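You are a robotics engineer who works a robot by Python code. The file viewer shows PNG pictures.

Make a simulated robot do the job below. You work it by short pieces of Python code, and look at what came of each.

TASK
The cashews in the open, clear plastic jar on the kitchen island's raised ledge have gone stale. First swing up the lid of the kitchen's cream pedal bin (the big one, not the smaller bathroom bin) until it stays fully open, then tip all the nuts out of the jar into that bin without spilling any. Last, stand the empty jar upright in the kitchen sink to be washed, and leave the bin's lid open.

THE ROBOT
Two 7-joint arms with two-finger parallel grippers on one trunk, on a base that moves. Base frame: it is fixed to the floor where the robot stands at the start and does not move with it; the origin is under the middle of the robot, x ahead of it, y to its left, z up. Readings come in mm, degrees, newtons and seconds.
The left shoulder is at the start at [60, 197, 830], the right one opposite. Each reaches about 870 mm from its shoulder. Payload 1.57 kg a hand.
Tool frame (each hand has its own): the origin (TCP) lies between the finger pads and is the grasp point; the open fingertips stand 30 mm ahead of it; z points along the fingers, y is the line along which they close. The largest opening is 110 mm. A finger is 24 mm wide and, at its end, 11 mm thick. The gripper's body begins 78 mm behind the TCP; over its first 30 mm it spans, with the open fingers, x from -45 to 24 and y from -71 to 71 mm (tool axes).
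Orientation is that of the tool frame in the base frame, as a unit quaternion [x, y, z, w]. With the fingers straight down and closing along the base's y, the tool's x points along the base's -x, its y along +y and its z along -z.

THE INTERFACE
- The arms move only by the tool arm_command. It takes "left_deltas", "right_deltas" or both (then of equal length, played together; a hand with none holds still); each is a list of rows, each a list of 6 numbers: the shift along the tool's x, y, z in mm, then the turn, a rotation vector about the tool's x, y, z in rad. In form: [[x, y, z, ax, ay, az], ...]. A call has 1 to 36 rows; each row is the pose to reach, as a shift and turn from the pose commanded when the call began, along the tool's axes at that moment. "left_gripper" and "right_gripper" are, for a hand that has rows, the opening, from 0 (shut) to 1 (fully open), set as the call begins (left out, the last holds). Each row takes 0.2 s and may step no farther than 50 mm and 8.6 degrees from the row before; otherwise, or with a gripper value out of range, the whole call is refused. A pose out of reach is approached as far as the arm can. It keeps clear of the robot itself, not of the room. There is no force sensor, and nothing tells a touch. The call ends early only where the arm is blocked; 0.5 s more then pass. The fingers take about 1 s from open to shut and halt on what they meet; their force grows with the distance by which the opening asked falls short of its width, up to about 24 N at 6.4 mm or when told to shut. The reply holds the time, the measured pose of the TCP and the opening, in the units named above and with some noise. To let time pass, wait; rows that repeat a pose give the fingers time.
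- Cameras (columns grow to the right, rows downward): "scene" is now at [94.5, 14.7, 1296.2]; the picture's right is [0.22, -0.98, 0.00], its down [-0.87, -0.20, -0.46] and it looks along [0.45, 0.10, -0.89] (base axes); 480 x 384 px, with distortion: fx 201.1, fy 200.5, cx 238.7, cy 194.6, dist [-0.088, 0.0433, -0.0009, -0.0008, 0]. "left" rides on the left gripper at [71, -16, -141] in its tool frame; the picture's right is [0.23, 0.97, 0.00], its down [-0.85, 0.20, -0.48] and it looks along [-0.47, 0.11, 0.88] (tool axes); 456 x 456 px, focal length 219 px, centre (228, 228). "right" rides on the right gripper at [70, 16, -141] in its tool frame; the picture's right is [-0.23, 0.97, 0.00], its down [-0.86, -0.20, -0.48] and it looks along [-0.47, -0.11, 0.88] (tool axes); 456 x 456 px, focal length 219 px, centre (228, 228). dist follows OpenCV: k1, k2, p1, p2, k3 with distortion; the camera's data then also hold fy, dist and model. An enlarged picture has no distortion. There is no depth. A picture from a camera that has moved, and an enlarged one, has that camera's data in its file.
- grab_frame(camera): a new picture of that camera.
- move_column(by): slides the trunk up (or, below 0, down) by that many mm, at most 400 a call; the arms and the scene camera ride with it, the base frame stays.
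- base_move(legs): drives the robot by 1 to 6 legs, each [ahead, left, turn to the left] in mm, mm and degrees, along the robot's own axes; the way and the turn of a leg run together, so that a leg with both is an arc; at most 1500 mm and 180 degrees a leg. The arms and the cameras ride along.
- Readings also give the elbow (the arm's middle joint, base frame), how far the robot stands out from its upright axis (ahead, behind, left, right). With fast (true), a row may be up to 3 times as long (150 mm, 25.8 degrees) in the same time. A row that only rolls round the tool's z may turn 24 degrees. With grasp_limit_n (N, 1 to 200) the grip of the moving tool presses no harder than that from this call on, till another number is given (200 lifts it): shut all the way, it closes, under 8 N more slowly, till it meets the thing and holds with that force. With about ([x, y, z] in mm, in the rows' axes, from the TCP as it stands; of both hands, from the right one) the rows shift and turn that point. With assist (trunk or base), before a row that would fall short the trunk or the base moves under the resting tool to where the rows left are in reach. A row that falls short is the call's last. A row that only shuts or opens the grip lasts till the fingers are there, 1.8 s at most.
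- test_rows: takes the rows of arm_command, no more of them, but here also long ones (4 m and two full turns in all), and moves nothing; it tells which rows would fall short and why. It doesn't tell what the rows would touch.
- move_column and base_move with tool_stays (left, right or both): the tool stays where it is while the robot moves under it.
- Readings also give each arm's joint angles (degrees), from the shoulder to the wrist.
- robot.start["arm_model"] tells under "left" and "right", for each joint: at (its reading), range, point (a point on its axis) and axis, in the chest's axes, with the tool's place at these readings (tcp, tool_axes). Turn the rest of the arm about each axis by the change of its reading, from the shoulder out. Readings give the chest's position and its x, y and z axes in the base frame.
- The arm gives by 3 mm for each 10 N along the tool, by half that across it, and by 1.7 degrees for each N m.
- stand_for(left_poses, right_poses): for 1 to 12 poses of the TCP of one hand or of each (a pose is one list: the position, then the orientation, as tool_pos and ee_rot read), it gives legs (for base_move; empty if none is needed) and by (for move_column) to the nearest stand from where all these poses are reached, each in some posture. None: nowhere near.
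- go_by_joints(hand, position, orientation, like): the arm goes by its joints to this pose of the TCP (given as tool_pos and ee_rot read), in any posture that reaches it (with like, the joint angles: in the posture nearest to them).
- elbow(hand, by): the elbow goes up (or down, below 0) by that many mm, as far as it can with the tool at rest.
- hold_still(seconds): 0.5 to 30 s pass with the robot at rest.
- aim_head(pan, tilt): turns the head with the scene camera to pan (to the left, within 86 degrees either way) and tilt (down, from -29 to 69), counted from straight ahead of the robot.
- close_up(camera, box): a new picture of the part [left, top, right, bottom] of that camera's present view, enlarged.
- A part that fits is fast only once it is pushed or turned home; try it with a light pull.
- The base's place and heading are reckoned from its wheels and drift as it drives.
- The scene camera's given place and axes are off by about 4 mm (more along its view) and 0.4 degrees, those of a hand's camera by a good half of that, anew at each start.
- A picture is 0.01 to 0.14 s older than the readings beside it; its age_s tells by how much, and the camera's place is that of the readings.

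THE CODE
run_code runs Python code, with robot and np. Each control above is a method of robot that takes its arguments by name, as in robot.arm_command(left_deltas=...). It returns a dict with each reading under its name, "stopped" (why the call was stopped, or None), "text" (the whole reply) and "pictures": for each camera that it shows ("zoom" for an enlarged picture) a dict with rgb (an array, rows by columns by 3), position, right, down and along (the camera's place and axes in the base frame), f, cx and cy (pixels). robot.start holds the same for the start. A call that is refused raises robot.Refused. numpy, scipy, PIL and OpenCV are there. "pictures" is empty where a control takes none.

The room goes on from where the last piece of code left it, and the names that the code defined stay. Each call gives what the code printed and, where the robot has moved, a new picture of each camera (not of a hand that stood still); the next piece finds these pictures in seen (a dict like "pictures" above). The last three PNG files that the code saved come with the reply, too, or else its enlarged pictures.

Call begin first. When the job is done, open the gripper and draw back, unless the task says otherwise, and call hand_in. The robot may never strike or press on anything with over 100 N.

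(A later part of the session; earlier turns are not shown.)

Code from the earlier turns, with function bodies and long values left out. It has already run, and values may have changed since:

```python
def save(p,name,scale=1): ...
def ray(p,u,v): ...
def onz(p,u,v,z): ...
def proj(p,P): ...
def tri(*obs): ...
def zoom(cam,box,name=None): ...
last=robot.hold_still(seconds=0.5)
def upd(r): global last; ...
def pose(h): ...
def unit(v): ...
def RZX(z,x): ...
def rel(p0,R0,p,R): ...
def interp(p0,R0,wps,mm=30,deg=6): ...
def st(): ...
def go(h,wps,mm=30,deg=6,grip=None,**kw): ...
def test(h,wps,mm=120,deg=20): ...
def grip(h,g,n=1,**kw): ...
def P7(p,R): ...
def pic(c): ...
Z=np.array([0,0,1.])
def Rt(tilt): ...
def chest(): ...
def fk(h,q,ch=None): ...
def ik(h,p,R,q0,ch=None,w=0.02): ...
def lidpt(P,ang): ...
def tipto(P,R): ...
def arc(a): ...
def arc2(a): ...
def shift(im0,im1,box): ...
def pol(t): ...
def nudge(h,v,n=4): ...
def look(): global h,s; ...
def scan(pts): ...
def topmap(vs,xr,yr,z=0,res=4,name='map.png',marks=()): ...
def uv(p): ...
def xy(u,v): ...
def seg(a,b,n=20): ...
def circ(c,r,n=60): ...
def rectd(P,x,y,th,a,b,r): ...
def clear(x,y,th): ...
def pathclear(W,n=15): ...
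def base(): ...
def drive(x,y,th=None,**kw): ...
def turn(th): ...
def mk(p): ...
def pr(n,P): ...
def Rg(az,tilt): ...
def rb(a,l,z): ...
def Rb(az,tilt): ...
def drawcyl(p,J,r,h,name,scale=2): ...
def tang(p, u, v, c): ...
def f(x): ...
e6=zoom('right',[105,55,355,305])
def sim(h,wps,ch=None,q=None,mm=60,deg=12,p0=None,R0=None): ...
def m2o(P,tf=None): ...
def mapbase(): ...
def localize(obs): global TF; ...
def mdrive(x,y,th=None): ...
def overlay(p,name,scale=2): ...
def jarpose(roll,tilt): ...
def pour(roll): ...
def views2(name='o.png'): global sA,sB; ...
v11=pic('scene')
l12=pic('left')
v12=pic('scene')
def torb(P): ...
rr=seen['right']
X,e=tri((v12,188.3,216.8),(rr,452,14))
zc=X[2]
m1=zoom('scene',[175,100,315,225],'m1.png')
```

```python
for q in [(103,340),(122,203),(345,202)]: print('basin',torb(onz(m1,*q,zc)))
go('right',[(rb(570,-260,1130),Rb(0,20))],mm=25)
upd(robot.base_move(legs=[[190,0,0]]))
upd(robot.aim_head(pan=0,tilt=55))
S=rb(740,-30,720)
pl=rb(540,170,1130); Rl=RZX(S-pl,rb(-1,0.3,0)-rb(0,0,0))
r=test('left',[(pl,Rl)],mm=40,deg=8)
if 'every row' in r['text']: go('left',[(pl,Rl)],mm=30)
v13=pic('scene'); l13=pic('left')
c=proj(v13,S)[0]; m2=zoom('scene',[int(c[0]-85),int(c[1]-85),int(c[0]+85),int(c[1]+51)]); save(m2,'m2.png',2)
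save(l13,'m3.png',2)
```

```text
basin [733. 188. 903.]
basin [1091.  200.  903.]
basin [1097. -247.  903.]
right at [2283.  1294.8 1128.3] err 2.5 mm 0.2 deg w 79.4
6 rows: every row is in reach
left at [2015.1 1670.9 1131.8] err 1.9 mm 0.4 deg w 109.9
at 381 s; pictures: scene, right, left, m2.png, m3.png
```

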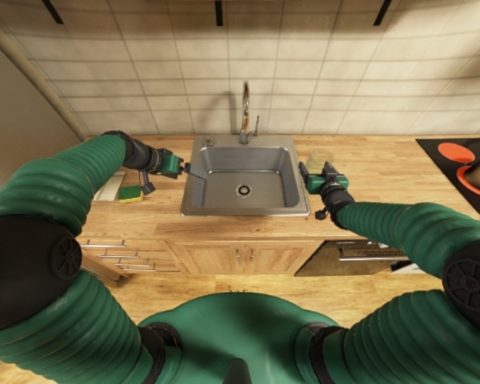

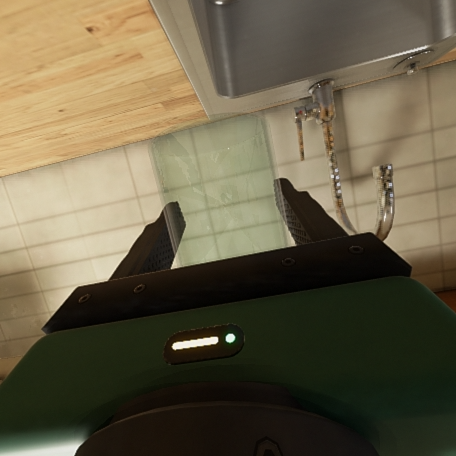

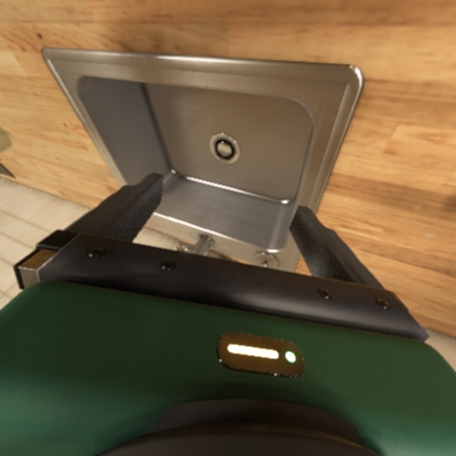

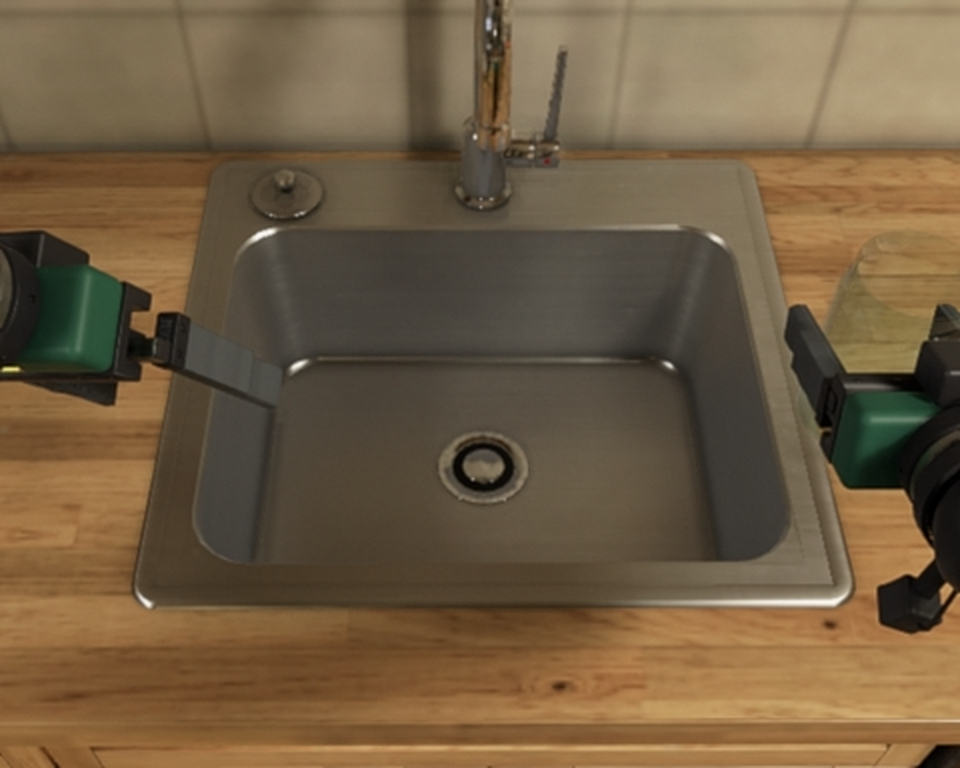

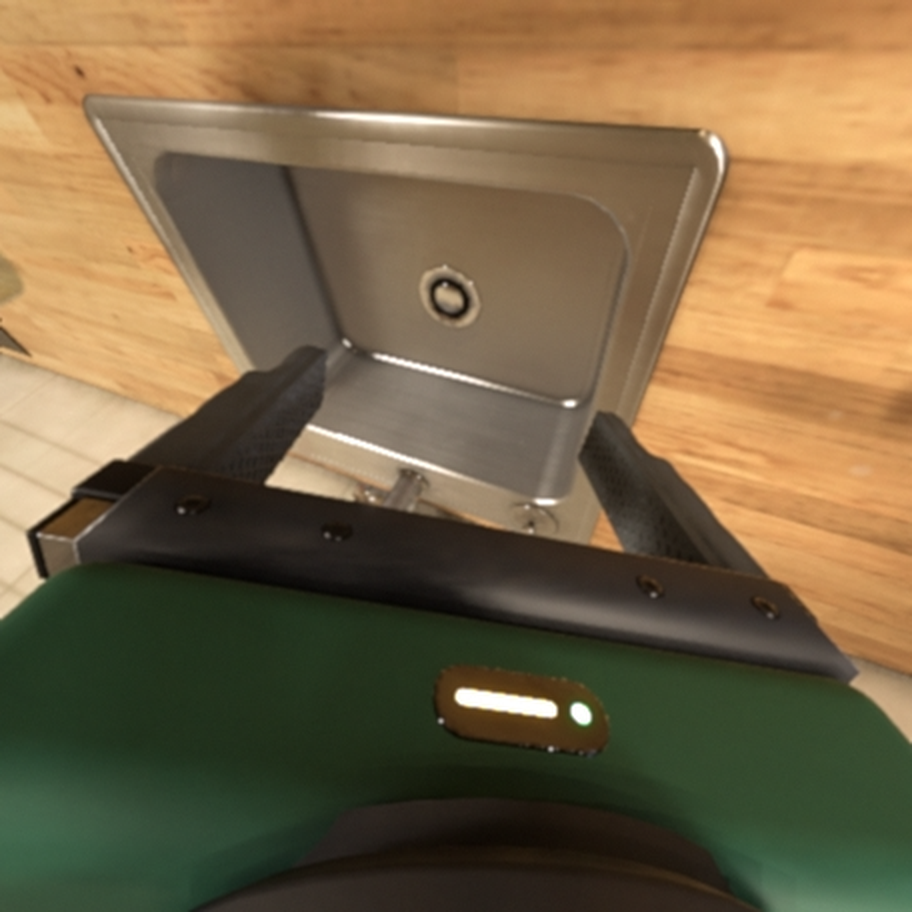

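```python
rr=seen['right']
def T_(n,*o): X,e=tri(*o); print(n,torb(X),e); return X
dr=T_('drain',(m2,242,233.5),(l13,225,148))
T_('bottom back right',(m2,334,183),(l13,174,172))
T_('bottom back left',(m2,148,184),(l13,284,202))
T_('flange FL',(m2,70,300),(l13,359,68)); T_('flange FR',(m2,423,299),(l13,43.5,49.5))
T_('knot',(m2,415,312),(l13,40,36))
T_('tap base',(m2,241.5,97),(l13,206,238),(rr,322,83))
T_('spout',(v13,246.5,101),(rr,382,167))
for q in [(97,262),(125,281),(360,279),(395,255),(368,128),(340,114),(140,114),(116,135)]: print('basin',torb(onz(m2,*q,903)))
```

```text
drain [753. -31. 735.] [1.5, 1.5]
bottom back right [ 871. -224.  752.] [1.8, 1.8]
bottom back left [844. 159. 784.] [4.7, 4.7]
flange FL [502. 227. 913.] [0.8, 0.8]
flange FR [ 507. -290.  906.] [0.3, 0.3]
knot [ 486. -274.  908.] [1.9, 1.9]
tap base [955. -32. 909.] [3.9, 0.2, 3.8]
spout [ 878.   -9. 1145.] [38.6, 38.6]
basin [574. 200. 903.]
basin [540. 153. 903.]
basin [ 543. -203.  903.]
basin [ 587. -264.  903.]
basin [ 871. -263.  903.]
basin [ 909. -215.  903.]
basin [909. 164. 903.]
basin [853. 203. 903.]
at 381 s; pictures: none, as the robot has not moved
```

```python
go('left',[(rb(420,260,1130),Rb(-20,75))],mm=35)
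Rp=Rb(-12,20); Cp=rb(560,-410,0)
wp=[(Cp+Z*1080,Rp),(Cp+Z*(906+58.5+12),Rp)]
r=test('right',wp,mm=40,deg=8)
if 'every row' in r['text']: go('right',wp,mm=15)
upd(robot.aim_head(pan=-30,tilt=58)); st()
n1=zoom('right',[105,55,355,305]); save(np.hstack([e6['rgb'],n1['rgb']]),'o.png',1.5)
```

```text
left at [1873.8 1623.3 1128.3] err 2.0 mm 0.5 deg w 109.9
7 rows: every row is in reach
right at [2508.1 1363.8  978.2] err 1.9 mm 0.3 deg w 79.4
t 389.1; left_tool_pos [1874.2, 1622.8, 1128.5]; left_ee_rot [-0.307, 0.942, 0.04, 0.128]; left_gripper_width 109.9; left_joint angles [-1.9, -4.8, -17.3, 118.2, 9.3, 54.3, -40.2]; left_elbow [1721.2, 1300.2, 1455.6]
right_tool_pos [2508.1, 1363.9, 978.4]; right_ee_rot [-0.307, 0.761, 0.216, 0.53]; right_gripper_width 79.4; right_joint angles [48.6, 41.5, 19.1, 129.3, -19.2, -55.5, -8.7]; right_elbow [2280.6, 1112.0, 1353.3]
robot x, y, heading [1854.3, 1128.6, 56.0]; stands out [602.0, 316.0, 340.0, 466.0]; chest position [1857.9, 1130.1, 1142.7];
at 389 s; pictures: scene, right, left, o.png
```

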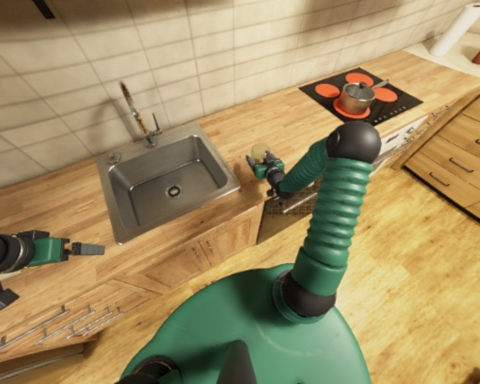

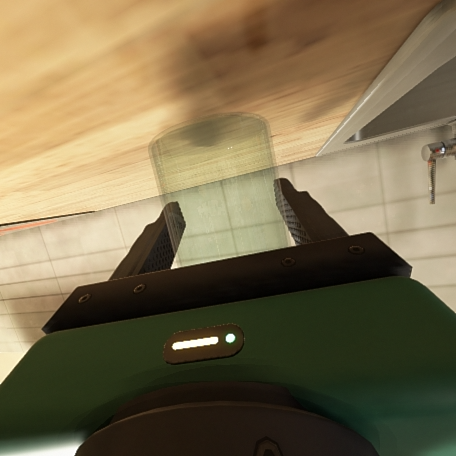

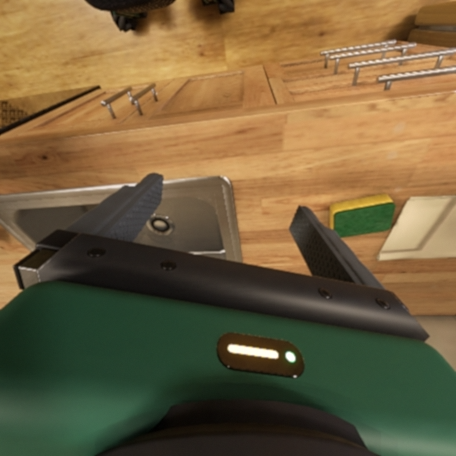

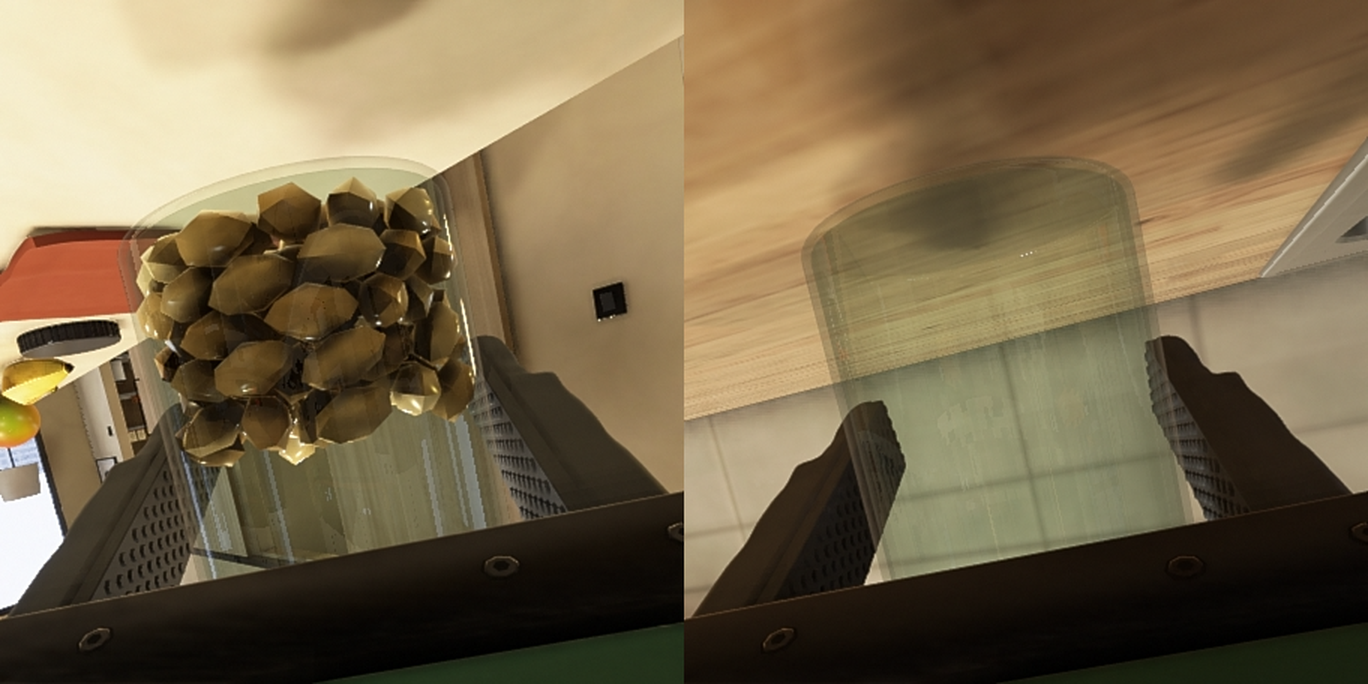

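```python
def touchdown(h,steps,lag=1.8):
    z0=pose(h)[0][2]; c=0
    for s1 in steps:
        nudge(h,[0,0,-s1],n=2); upd(robot.hold_still(seconds=0.5)); c+=s1
        dz=z0-pose(h)[0][2]; print('  cmd %.1f moved %.1f'%(c,dz),last[h+'_ee_rot'])
        if c-dz>lag: return True
    return False
print(touchdown('right',[6,4,3,3,3,3,3],lag=2.5))
n2=zoom('right',[105,55,355,305]); save(np.hstack([n1['rgb'],n2['rgb']]),'o.png',1.5)
```

```text
moved [ 0.2 -0.8 -7.8] to [2508.3 1363.1  970.6] w 79.4
  cmd 6.0 moved 7.5 [-0.306, 0.761, 0.215, 0.531]
moved [ 0.6  0.8 -2.1] to [2508.8 1363.8  968.8] w 79.4
  cmd 10.0 moved 10.7 [-0.306, 0.761, 0.215, 0.53]
moved [-0.1  0.   0. ] to [2508.2 1364.3  967.7] w 79.4
  cmd 13.0 moved 10.8 [-0.307, 0.76, 0.215, 0.531]
moved [0. 0. 0.] to [2508.1 1364.4  967.6] w 79.4
  cmd 16.0 moved 10.9 [-0.308, 0.76, 0.215, 0.53]
True
at 393 s; pictures: scene, right, o.png
```

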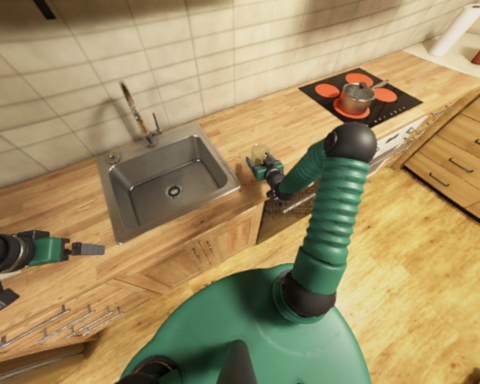

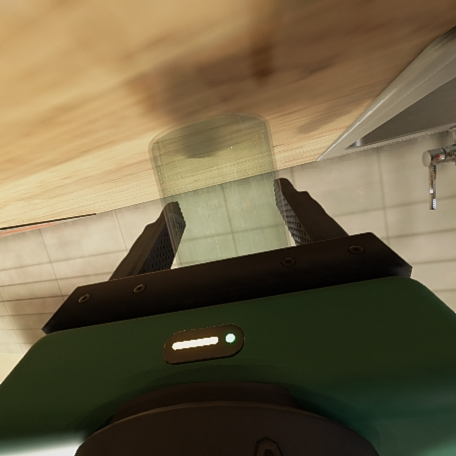

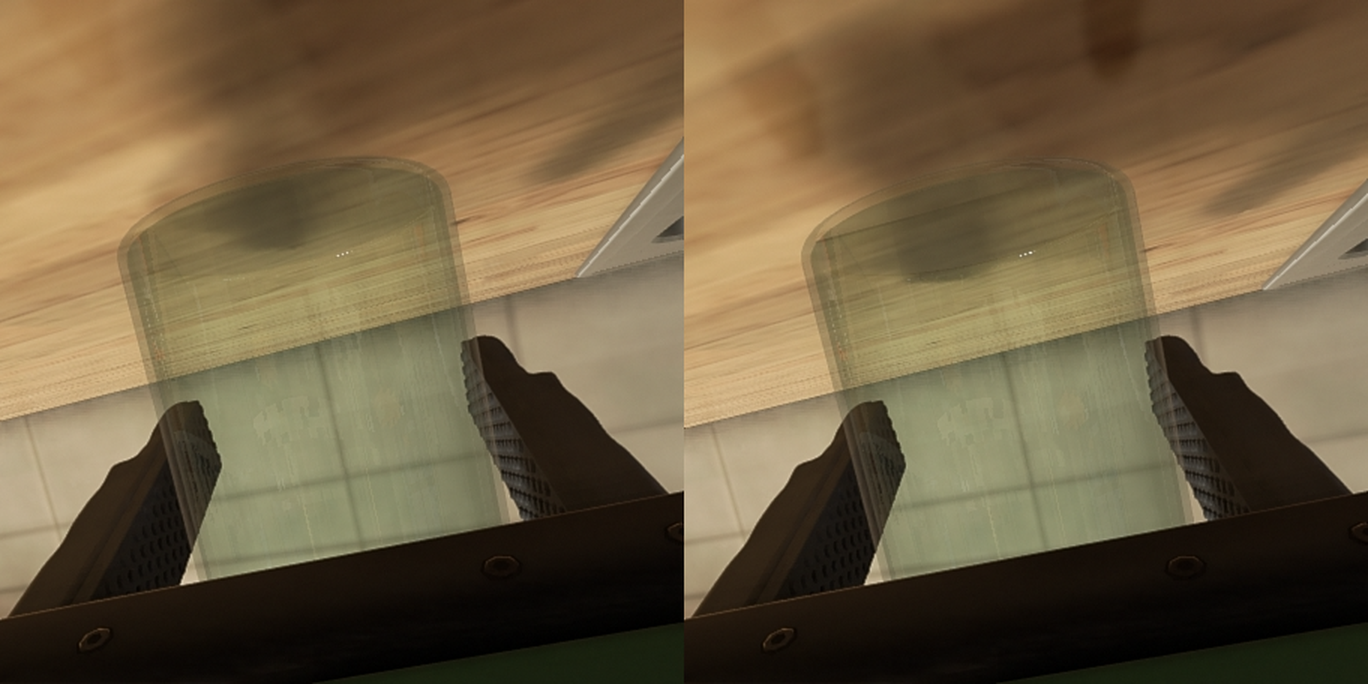

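```python
nudge('right',[0,0,4],n=2)
pS,RS=pose('right')
grip('right',1.0,n=4)
zc=pS[2]-58.5
Jc=np.r_[(pS+RS.apply([0,0,-3]))[:2],zc]; print(Jc,torb(Jc))
n3=zoom('right',[105,55,355,305])
nudge('right',RS.apply([0,0,-50])+Z*5,n=6)
n4=zoom('right',[105,55,355,305]); drawcyl(n4,Jc,40,122,'o.png')
```

```text
moved [-0.1  0.   0. ] to [2508.  1364.4  967.5] w 79.4
width 109.9
[2505.985 1362.434  909.   ] [ 558. -410.  909.]
moved [-33.8 -31.9  21.8] to [2474.  1331.4  988.6] w 109.9
at 397 s; pictures: scene, right, o.png
```

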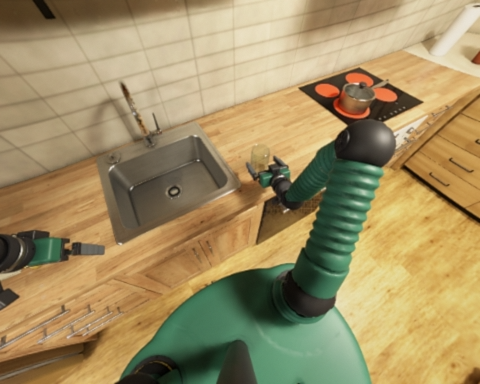

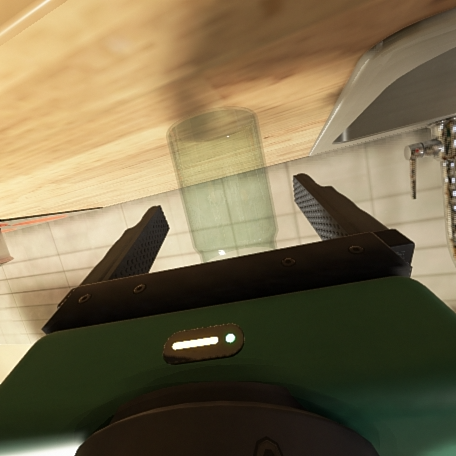

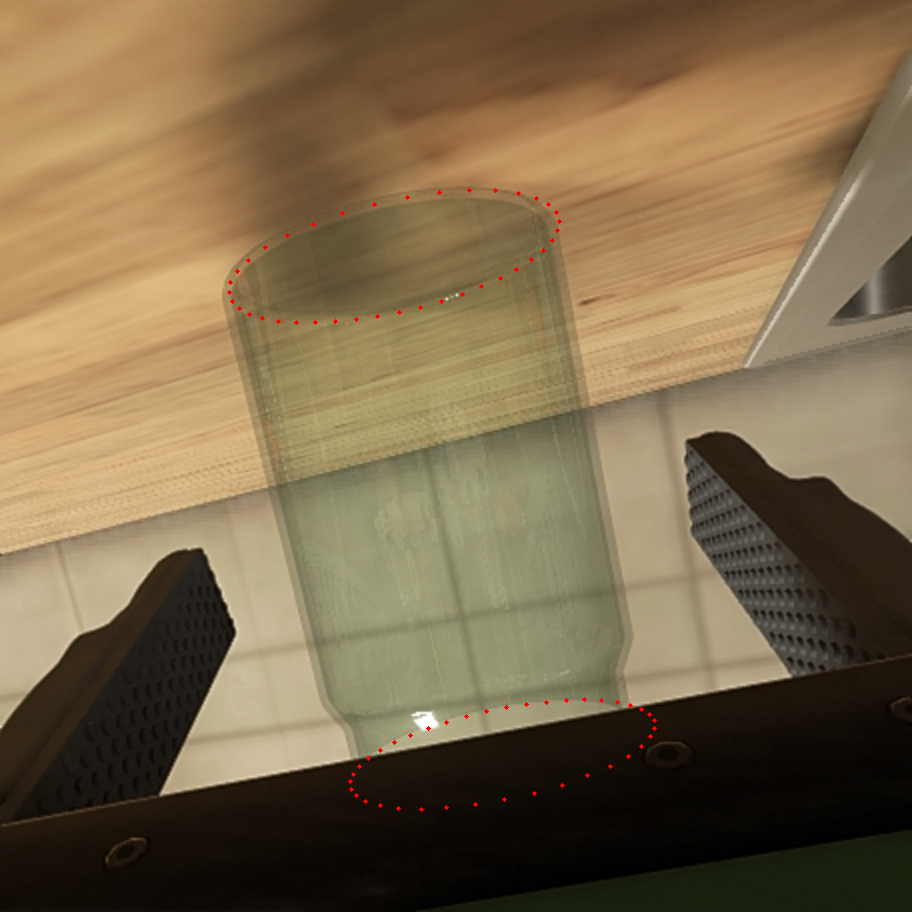

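```python
o,dd=ray(rr,382,167); nrm=rb(0,1,0)-rb(0,0,0); t=((rb(0,-32,0)-o)@nrm)/(dd@nrm); print('spout tip',torb(o+t*dd))
Rtop=Rb(-5,90)
p,R=pose('right')
wp=[(p+R.apply([0,0,-25])+Z*40,R),(p+R.apply([0,0,-25])+Z*120,R),(Jc+Z*190,Rb(-8,55)),(Jc+Z*185,Rtop)]
r=test('right',wp+[(Jc+Z*80,Rtop),(Jc+Z*140,Rtop),(rb(640,-145,1049),Rtop),(rb(640,-145,815),Rtop)],mm=60,deg=10)
sim('right',wp,mm=150,deg=20)
```

```text
spout tip [ 781.  -32. 1117.]
23 rows: every row is in reach
   [ 51.  24.  16. 144. -25. -55.  -0.] 3.4 [2209. 1091. 1413.]
   [ 52.   6.  17. 144. -33. -41.  16.] 0.0 [2118. 1083. 1448.]
   [ 53.   8.  23. 127. -74. -15.  58.] 0.1 [2129. 1086. 1446.]
   [  14.   17.  -16.  105. -145.  -29.  133.] 0.0 [2155. 1144. 1429.]
   [   9.   27.  -23.   85. -160.  -54.  149.] 0.0 [2182. 1185. 1403.]
   [   8.   43.  -28.   60. -161.  -82.  152.] 0.0 [2225. 1230. 1349.]
at 397 s; pictures: scene
```

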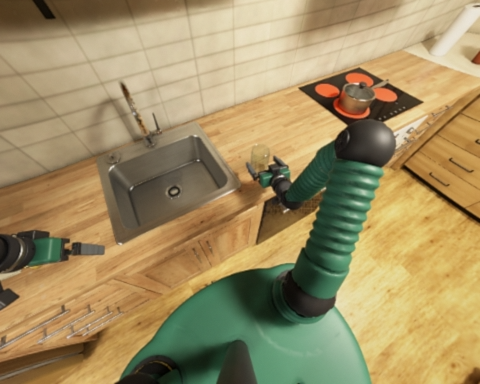

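```python
go('right',[(p+R.apply([0,0,-15])+Z*30,R),(p+R.apply([0,0,-15])+Z*200,R)],mm=25)
q0=np.array(last['right_joint angles']); print(q0)
q1,e=ik('right',Jc+Z*220,Rtop,[25,25,0,65,0,85,-20]); print(np.round(q1),e)
for t in np.linspace(0,1,7):
    pp,RR,_=fk('right',q0+(q1-q0)*t); print('  ',torb(pp),torb(pp+RR.apply([0,0,30])))
```

```text
right at [2465.9 1323.3 1193.5] err 2.6 mm 0.2 deg w 109.9
[ 56.7  -5.6  20.7 136.1 -52.  -30.1  41.2]
[ 23.  40.   0.  53.  -0.  86. -18.] 0.005555393668824891
   [ 501. -398. 1196.] [ 529. -404. 1185.]
   [ 525. -473. 1200.] [ 550. -485. 1187.]
   [ 538. -521. 1189.] [ 557. -536. 1172.]
   [ 544. -536. 1169.] [ 559. -551. 1147.]
   [ 551. -519. 1148.] [ 560. -530. 1121.]
   [ 557. -474. 1133.] [ 561. -480. 1104.]
   [ 558. -410. 1129.] [ 558. -410. 1099.]
at 400 s; pictures: scene, right
```

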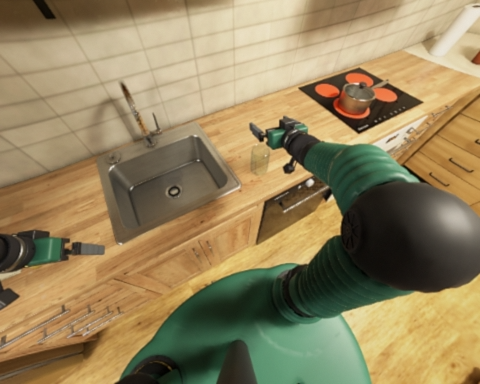

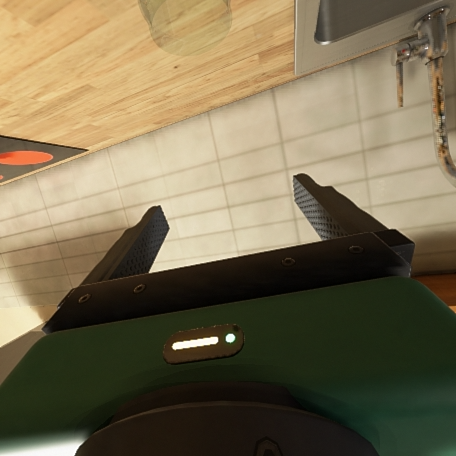

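```python
r=upd(robot.go_by_joints(hand='right',position=[float(x) for x in Jc+Z*220],orientation=[float(x) for x in Rtop.as_quat()],like=[float(x) for x in q1]))
go('right',[(Jc+Z*175,Rtop)],mm=15); st()
n5=zoom('right',[125,65,345,285]); drawcyl(n5,Jc,40,100,'o.png')
test('right',[(Jc+Z*80,Rtop),(Jc+Z*140,Rtop),(rb(640,-145,1049),Rtop),(rb(640,-145,815),Rtop)],mm=60,deg=10)
```

```text
right at [2505.3 1364.3 1082.9] err 2.3 mm 0.2 deg w 109.9
t 403.8; left_tool_pos [1873.7, 1622.3, 1128.5]; left_ee_rot [-0.307, 0.942, 0.04, 0.128]; left_gripper_width 109.9; left_joint angles [-1.9, -4.9, -17.3, 118.4, 9.4, 54.1, -40.2]; left_elbow [1724.6, 1299.3, 1456.1]
right_tool_pos [2505.3, 1364.3, 1082.9]; right_ee_rot [-0.431, 0.902, 0.001, 0.001]; right_gripper_width 109.9; right_joint angles [23.0, 40.0, 0.1, 62.2, -0.1, 77.6, -17.9]; right_elbow [2240.6, 1192.2, 1358.2]
robot x, y, heading [1854.3, 1128.6, 56.0]; stands out [605.0, 316.0, 340.0, 479.0]; chest position [1857.6, 1130.4, 1143.1]; 
12 rows: every row is in reach
at 404 s; pictures: scene, right, o.png
```

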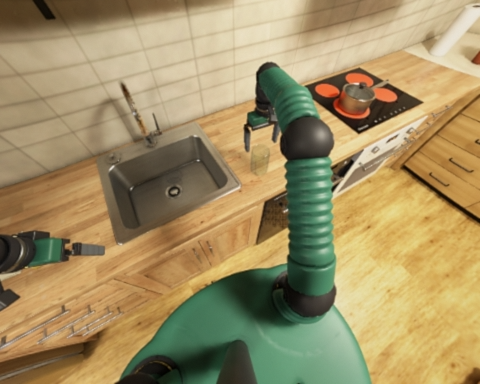

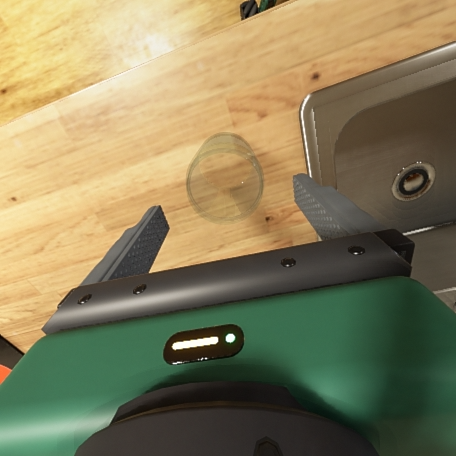

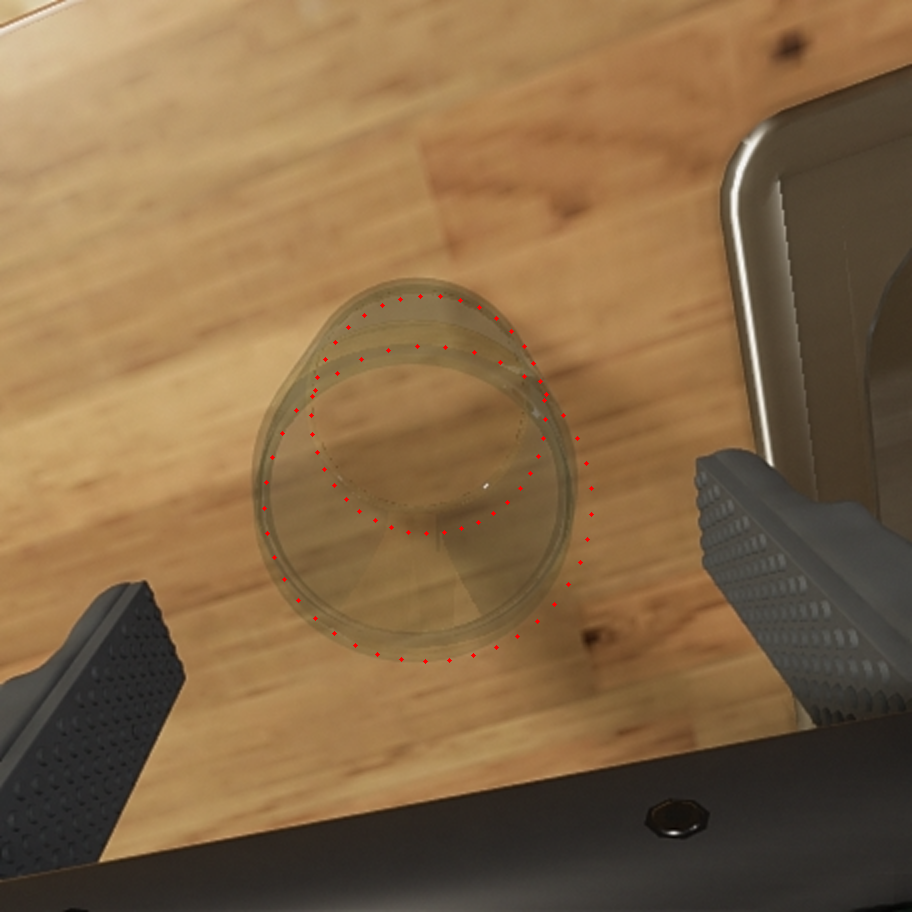

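```python
cb=onz(n5,208.5,197.5,911); ct=onz(n5,207.5,240,1009); print(torb(cb),torb(ct),torb(Jc))
Jc2=np.r_[(cb[:2]+ct[:2])/2,909]
go('right',[(Jc2+Z*160,Rtop),(Jc2+Z*80,Rtop)],mm=12)
n6=pic('right')
grip('right',0.0,n=3,grasp_limit_n=14)
upd(robot.hold_still(seconds=0.5)); pT,RT=pose('right'); print(pT,last['right_gripper_width'])
n7=pic('right')
nudge('right',Z*50,n=6)
n8=pic('right'); save(np.hstack([n6['rgb'],n7['rgb'],n8['rgb']]),'o.png',1.3)
```

```text
[ 548. -410.  911.] [ 549. -410. 1009.] [ 558. -410.  909.]
right at [2500.2 1354.6  989.8] err 1.0 mm 0.1 deg w 109.9
width 77.9
[2500.5 1354.9  990.1] 77.9
moved [-1.1 -3.4 47.4] to [2499.4 1351.5 1037.5] w 77.9
at 410 s; pictures: scene, right, o.png
```

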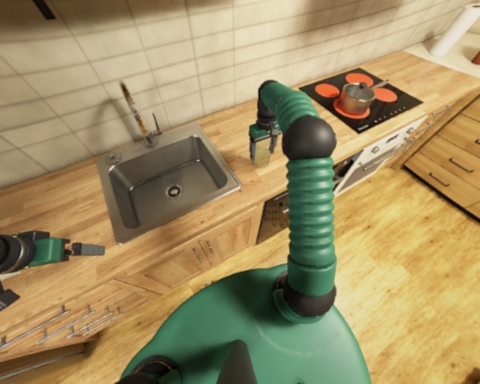

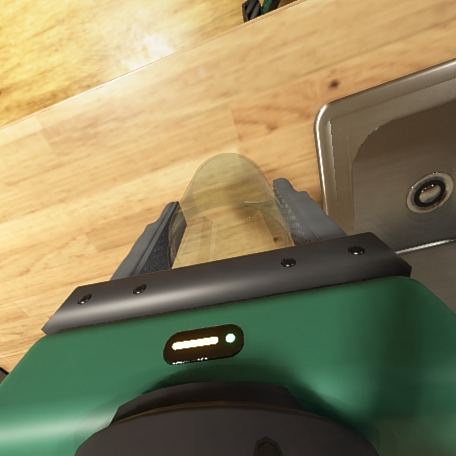

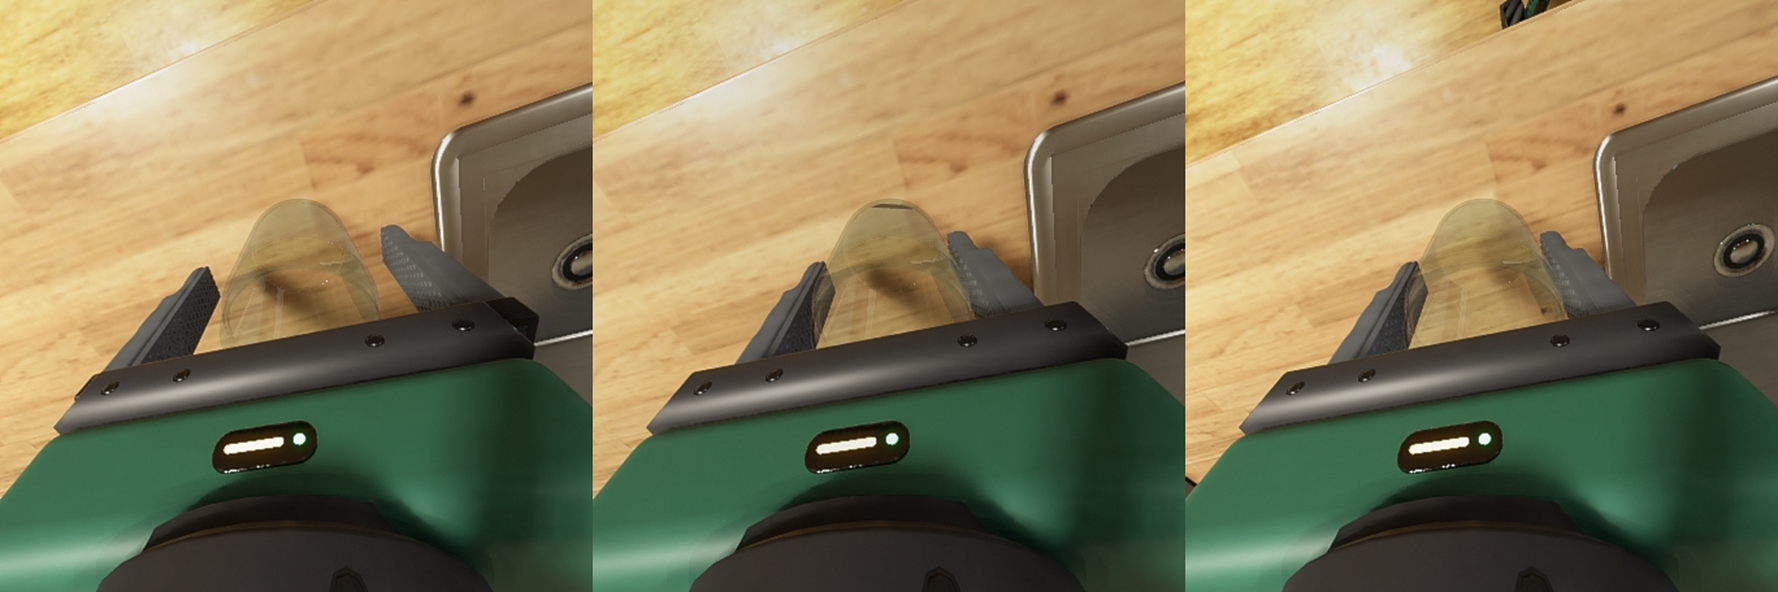

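```python
dr=T_('drain',(m2,242,233.5),(l13,225,148),(n8,429,192))
Sp=rb(645,-140,0)
go('right',[(Sp+Z*1037,Rtop)],mm=22)
n9=pic('right')
go('right',[(Sp+Z*850,Rtop)],mm=15); st()
upd(robot.aim_head(pan=-10,tilt=55))
v14=pic('scene'); c=proj(v14,Sp+Z*820)[0]
q1_=zoom('scene',[int(c[0]-60),int(c[1]-55),int(c[0]+60),int(c[1]+41)]); save(q1_,'o.png',2)
```

```text
drain [757. -32. 732.] [3.0, 0.9, 2.8]
right at [2332.  1586.5 1040.9] err 4.3 mm 0.4 deg w 77.9
right at [2329.9 1584.9  847.5] err 2.8 mm 0.4 deg w 77.9
t 417.1; left_tool_pos [1872.3, 1622.2, 1128.2]; left_ee_rot [-0.307, 0.942, 0.04, 0.128]; left_gripper_width 109.9; left_joint angles [-1.9, -5.0, -17.3, 118.5, 9.3, 54.1, -40.2]; left_elbow [1721.5, 1298.7, 1453.9]
right_tool_pos [2329.9, 1584.9, 847.5]; right_ee_rot [-0.431, 0.902, -0.003, -0.002]; right_gripper_width 77.9; right_joint angles [-5.2, 68.6, 1.3, 52.8, -1.7, 58.9, 11.5]; right_elbow [2194.4, 1331.5, 1224.0]
robot x, y, heading [1854.3, 1128.7, 56.0]; stands out [690.0, 316.0, 341.0, 295.0]; chest position [1858.0, 1131.1, 1142.4];
at 418 s; pictures: scene, right, o.png
```

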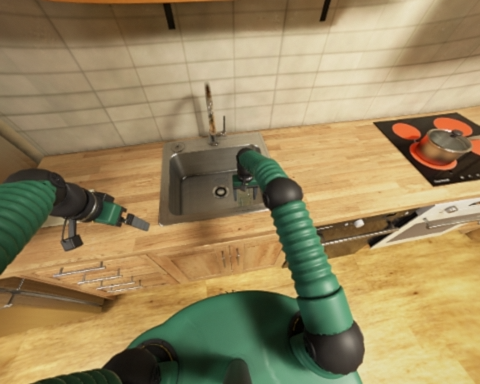

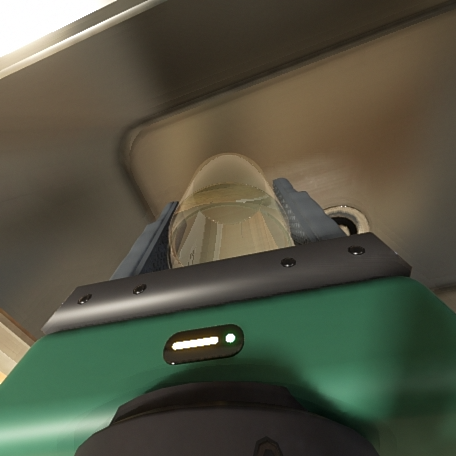

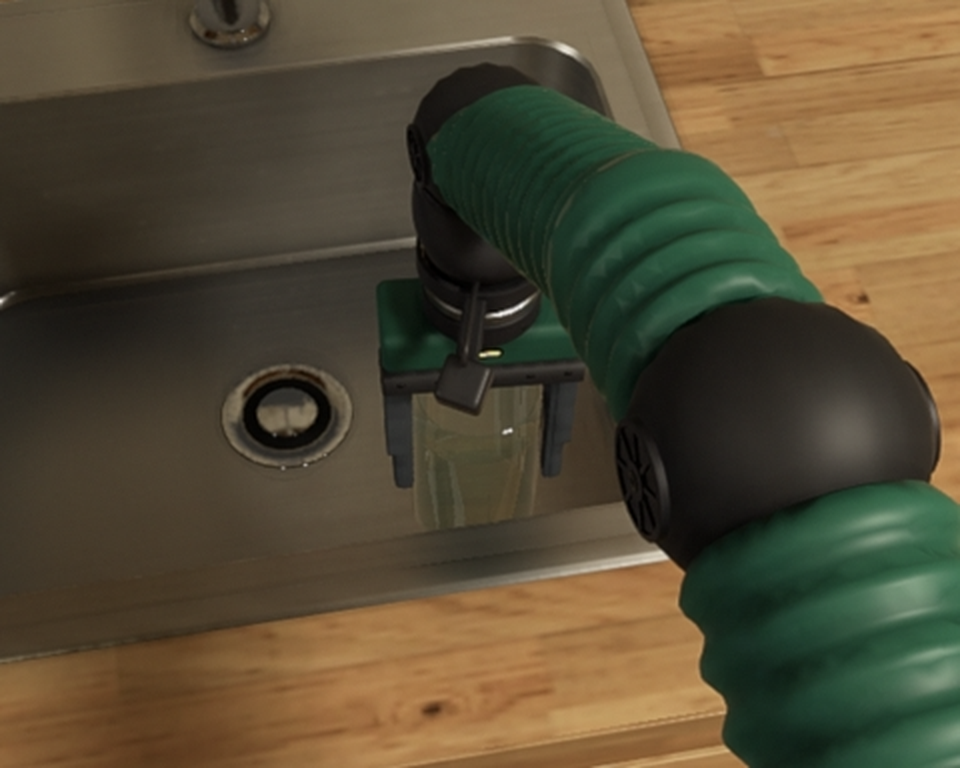

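```python
nudge('right',[0,0,-16],n=5); upd(robot.hold_still(seconds=0.5))
print(touchdown('right',[4,4,3,3,3,3,3,3,3],lag=2.5))
n10=pic('right'); save(np.hstack([n9['rgb'],n10['rgb']]),'o.png',1.6)
```

```text
moved [  2.   -2.2 -14.5] to [2331.8 1582.8  833.2] w 77.9
moved [-0.4  1.4 -3.8] to [2331.4 1584.1  829.5] w 77.9
  cmd 4.0 moved 3.7 [-0.431, 0.902, -0.003, -0.002]
moved [-0.3  0.1 -6.1] to [2331.  1584.1  823.5] w 77.9
  cmd 8.0 moved 9.5 [-0.431, 0.902, -0.003, -0.002]
moved [-0.5  0.2 -1.9] to [2330.2 1584.1  821.9] w 77.9
  cmd 11.0 moved 11.2 [-0.431, 0.902, -0.003, -0.002]
moved [ 0.  -1.8 -3.1] to [2330.1 1582.3  819. ] w 77.9
  cmd 14.0 moved 14.3 [-0.431, 0.902, -0.003, -0.002]
moved [1.5 0.8 0.4] to [2331.6 1583.2  819.4] w 77.9
  cmd 17.0 moved 13.9 [-0.431, 0.902, -0.002, 0.0]
True
at 426 s; pictures: scene, right, o.png
```

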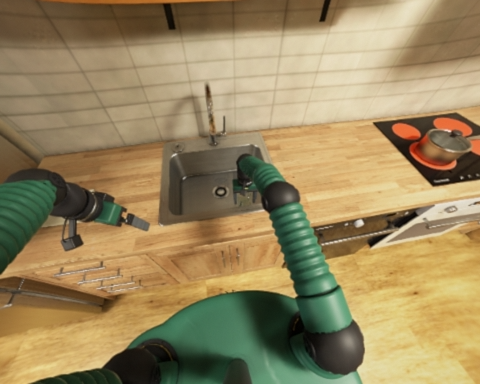

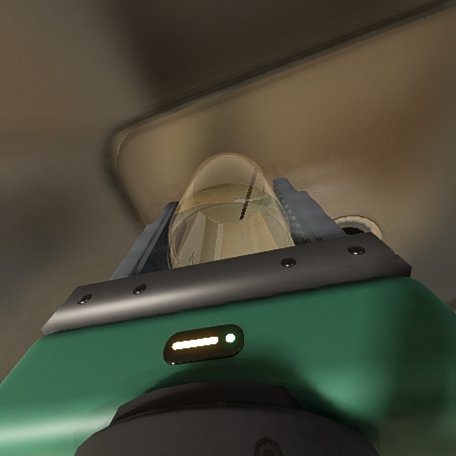

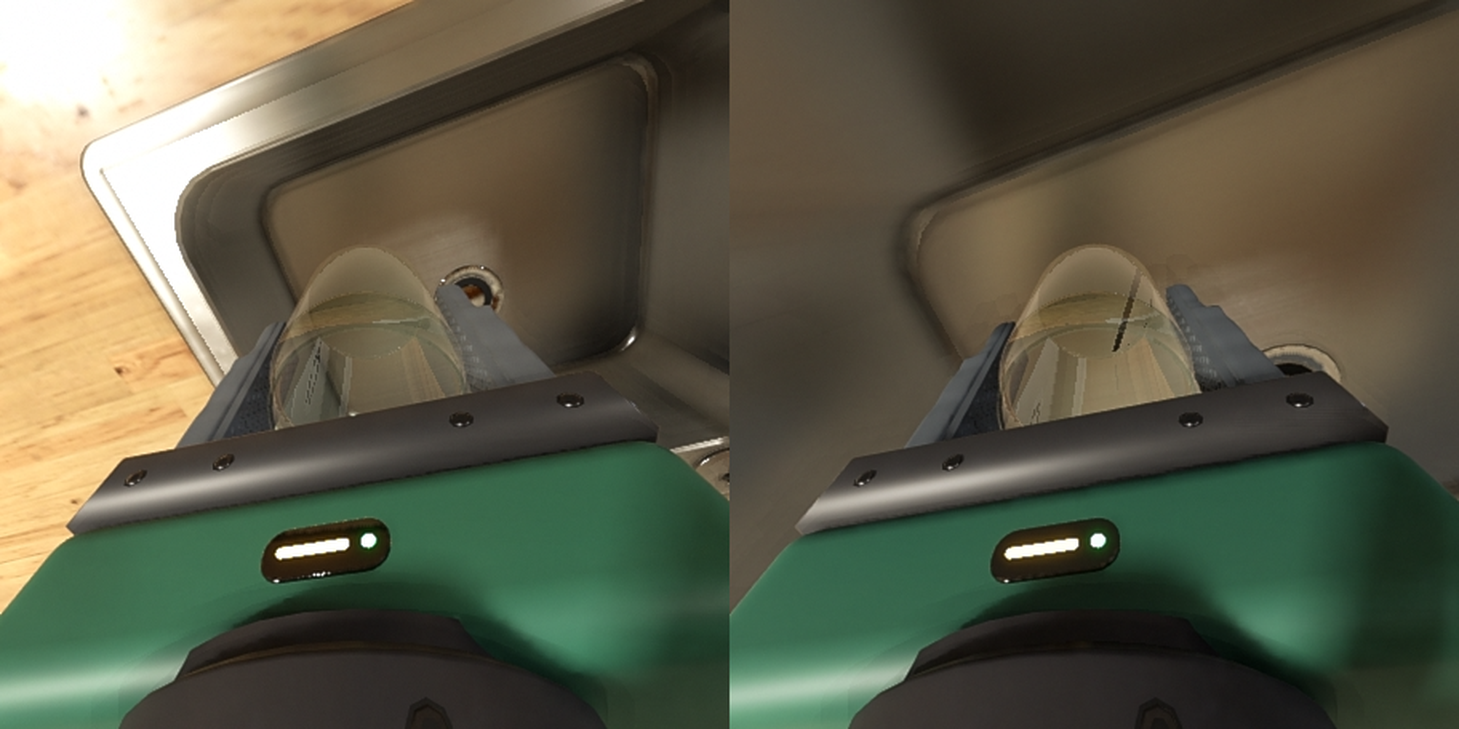

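```python
nudge('right',[0,0,2],n=2)
grip('right',1.0,n=4)
upd(robot.hold_still(seconds=0.5))
nudge('right',Z*100,n=10)
n11=pic('right')
go('right',[(rb(625,-145,1060),Rtop),(rb(420,-280,1100),Rb(0,90))],mm=25)
upd(robot.hold_still(seconds=2))
v15=pic('scene'); c=proj(v15,Sp+Z*800)[0]
q2_=zoom('scene',[int(c[0]-50),int(c[1]-45),int(c[0]+40),int(c[1]+27)]); save(q2_,'o.png',2); save(n11,'o2.png',1.6)
```

```text
moved [-0.2 -0.4 -0.1] to [2331.3 1582.7  819.3] w 77.9
width 109.9
moved [-0.2 -0.6 99.8] to [2331.4 1582.9  917.6] w 109.9
right at [2319.7 1322.9 1102.2] err 3.8 mm 0.2 deg w 109.9
at 437 s; pictures: scene, right, o.png, o2.png
```

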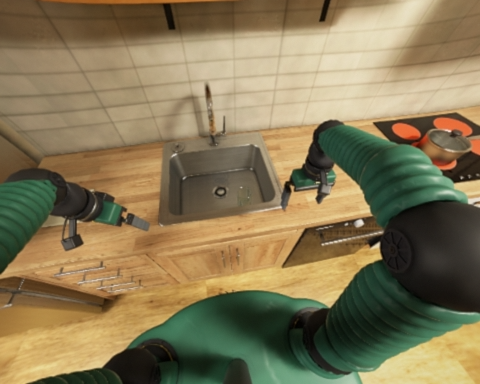

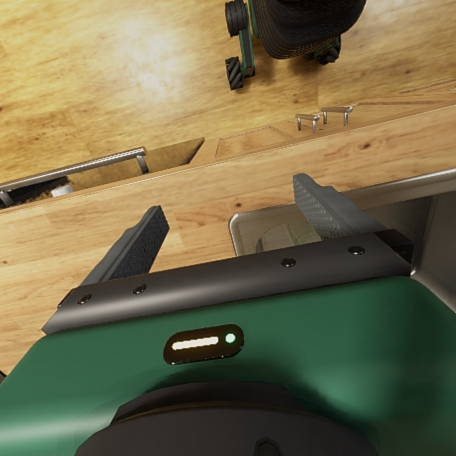

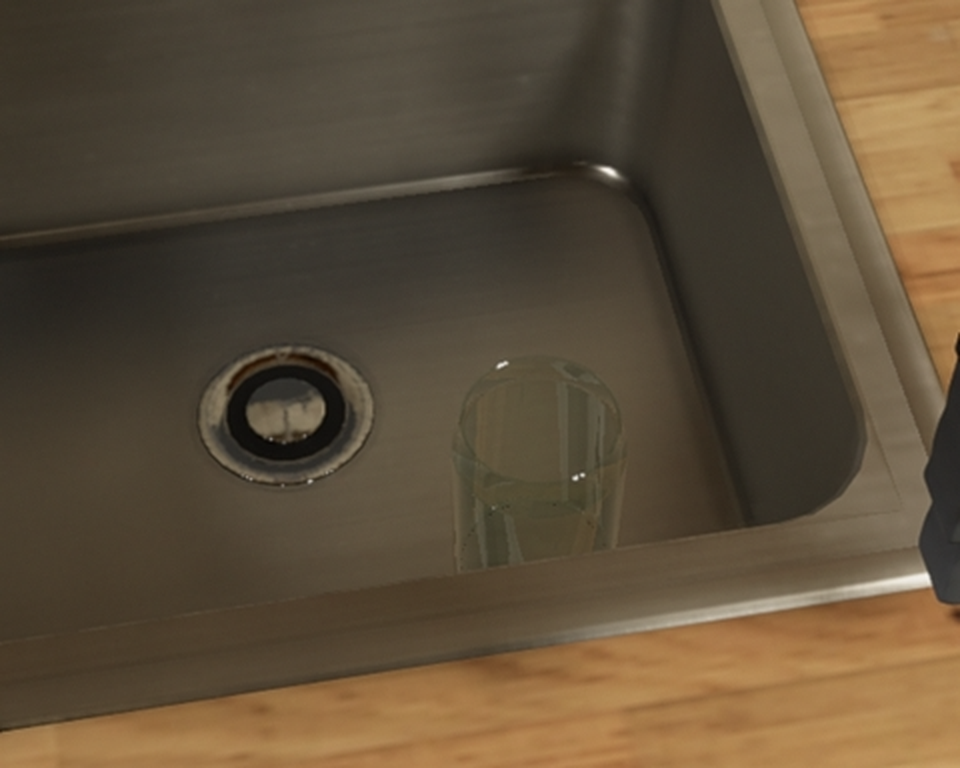

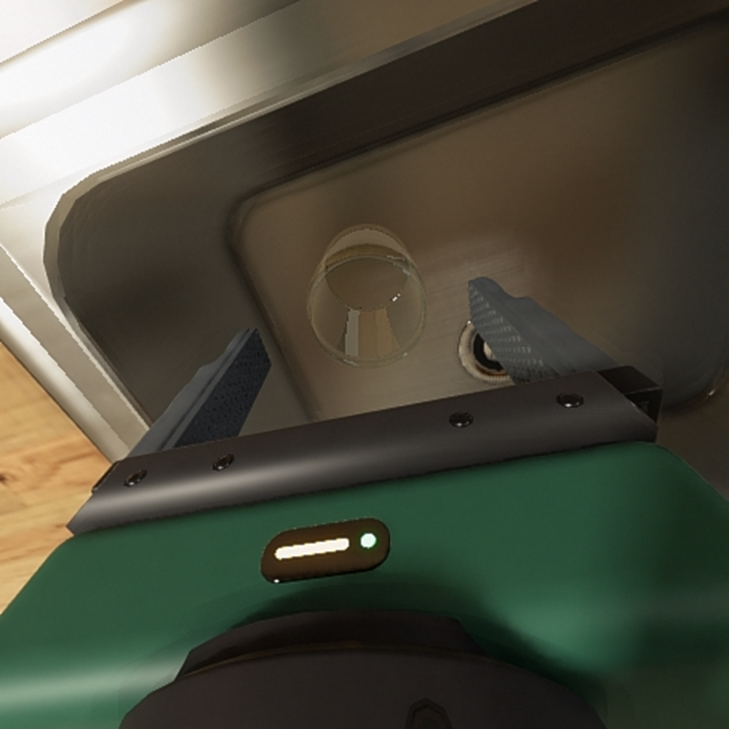

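```python
upd(robot.base_move(legs=[[-230,0,0]]))
go('right',[(rb(340,-200,1020),Rb(0,90))],mm=35)
go('left',[(rb(340,200,1020),Rb(0,90))],mm=35)
upd(robot.base_move(legs=[[0,0,90],[800,0,0]]))
upd(robot.aim_head(pan=80,tilt=42))
v16=pic('scene'); c=proj(v16,m2o([463,85,350.]))[0]; print(c,mapbase())
q3_=zoom('scene',[int(c[0]-60),int(c[1]-48),int(c[0]+60),int(c[1]+48)]); save(q3_,'o.png',2)
```

```text
right at [2080.6 1103.5 1019.8] err 3.9 mm 0.4 deg w 109.9
left at [1753.5 1328.8 1019.1] err 1.1 mm 0.2 deg w 109.9
[197.403 212.964] [ 923.819 1315.535  154.935]
at 453 s; pictures: scene, right, left, o.png
```

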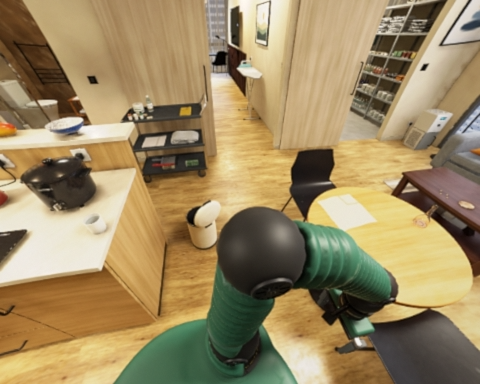

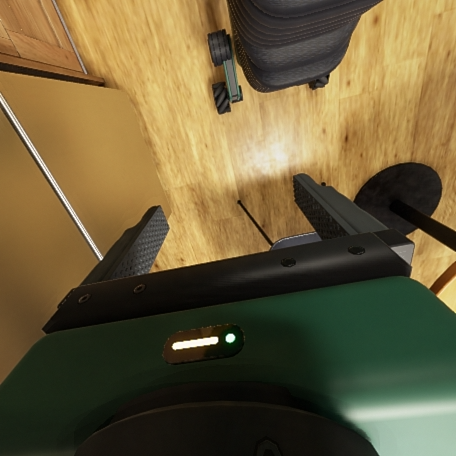

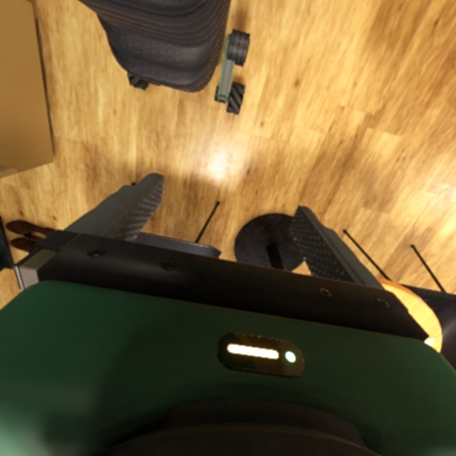

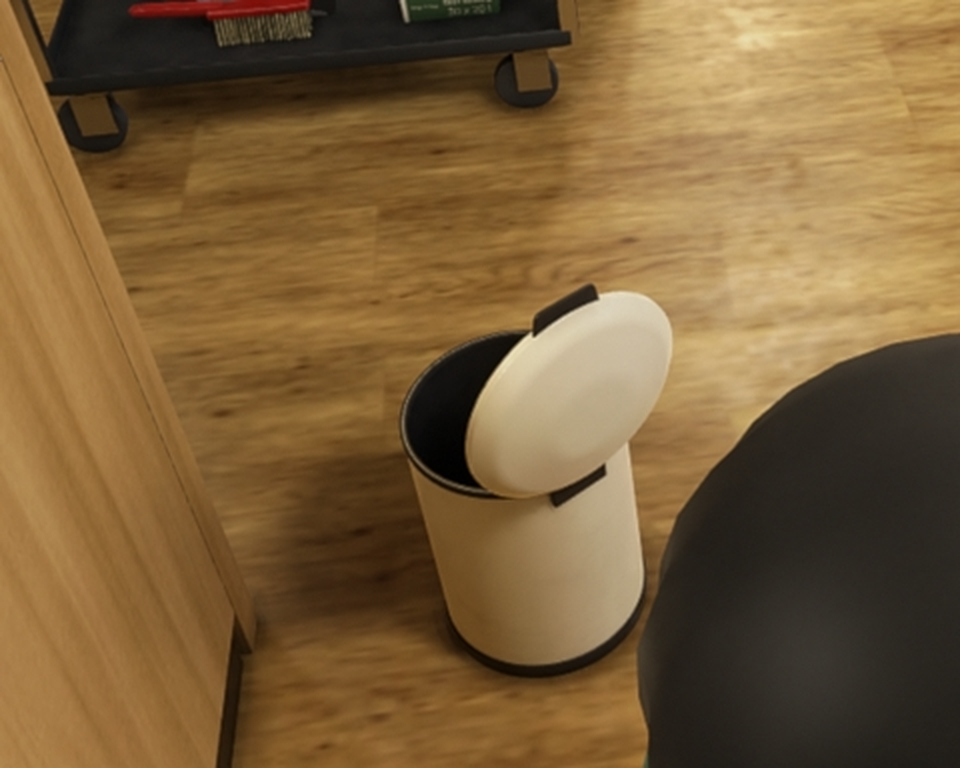

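Request:
hand_in()

```text
Handed in.
```

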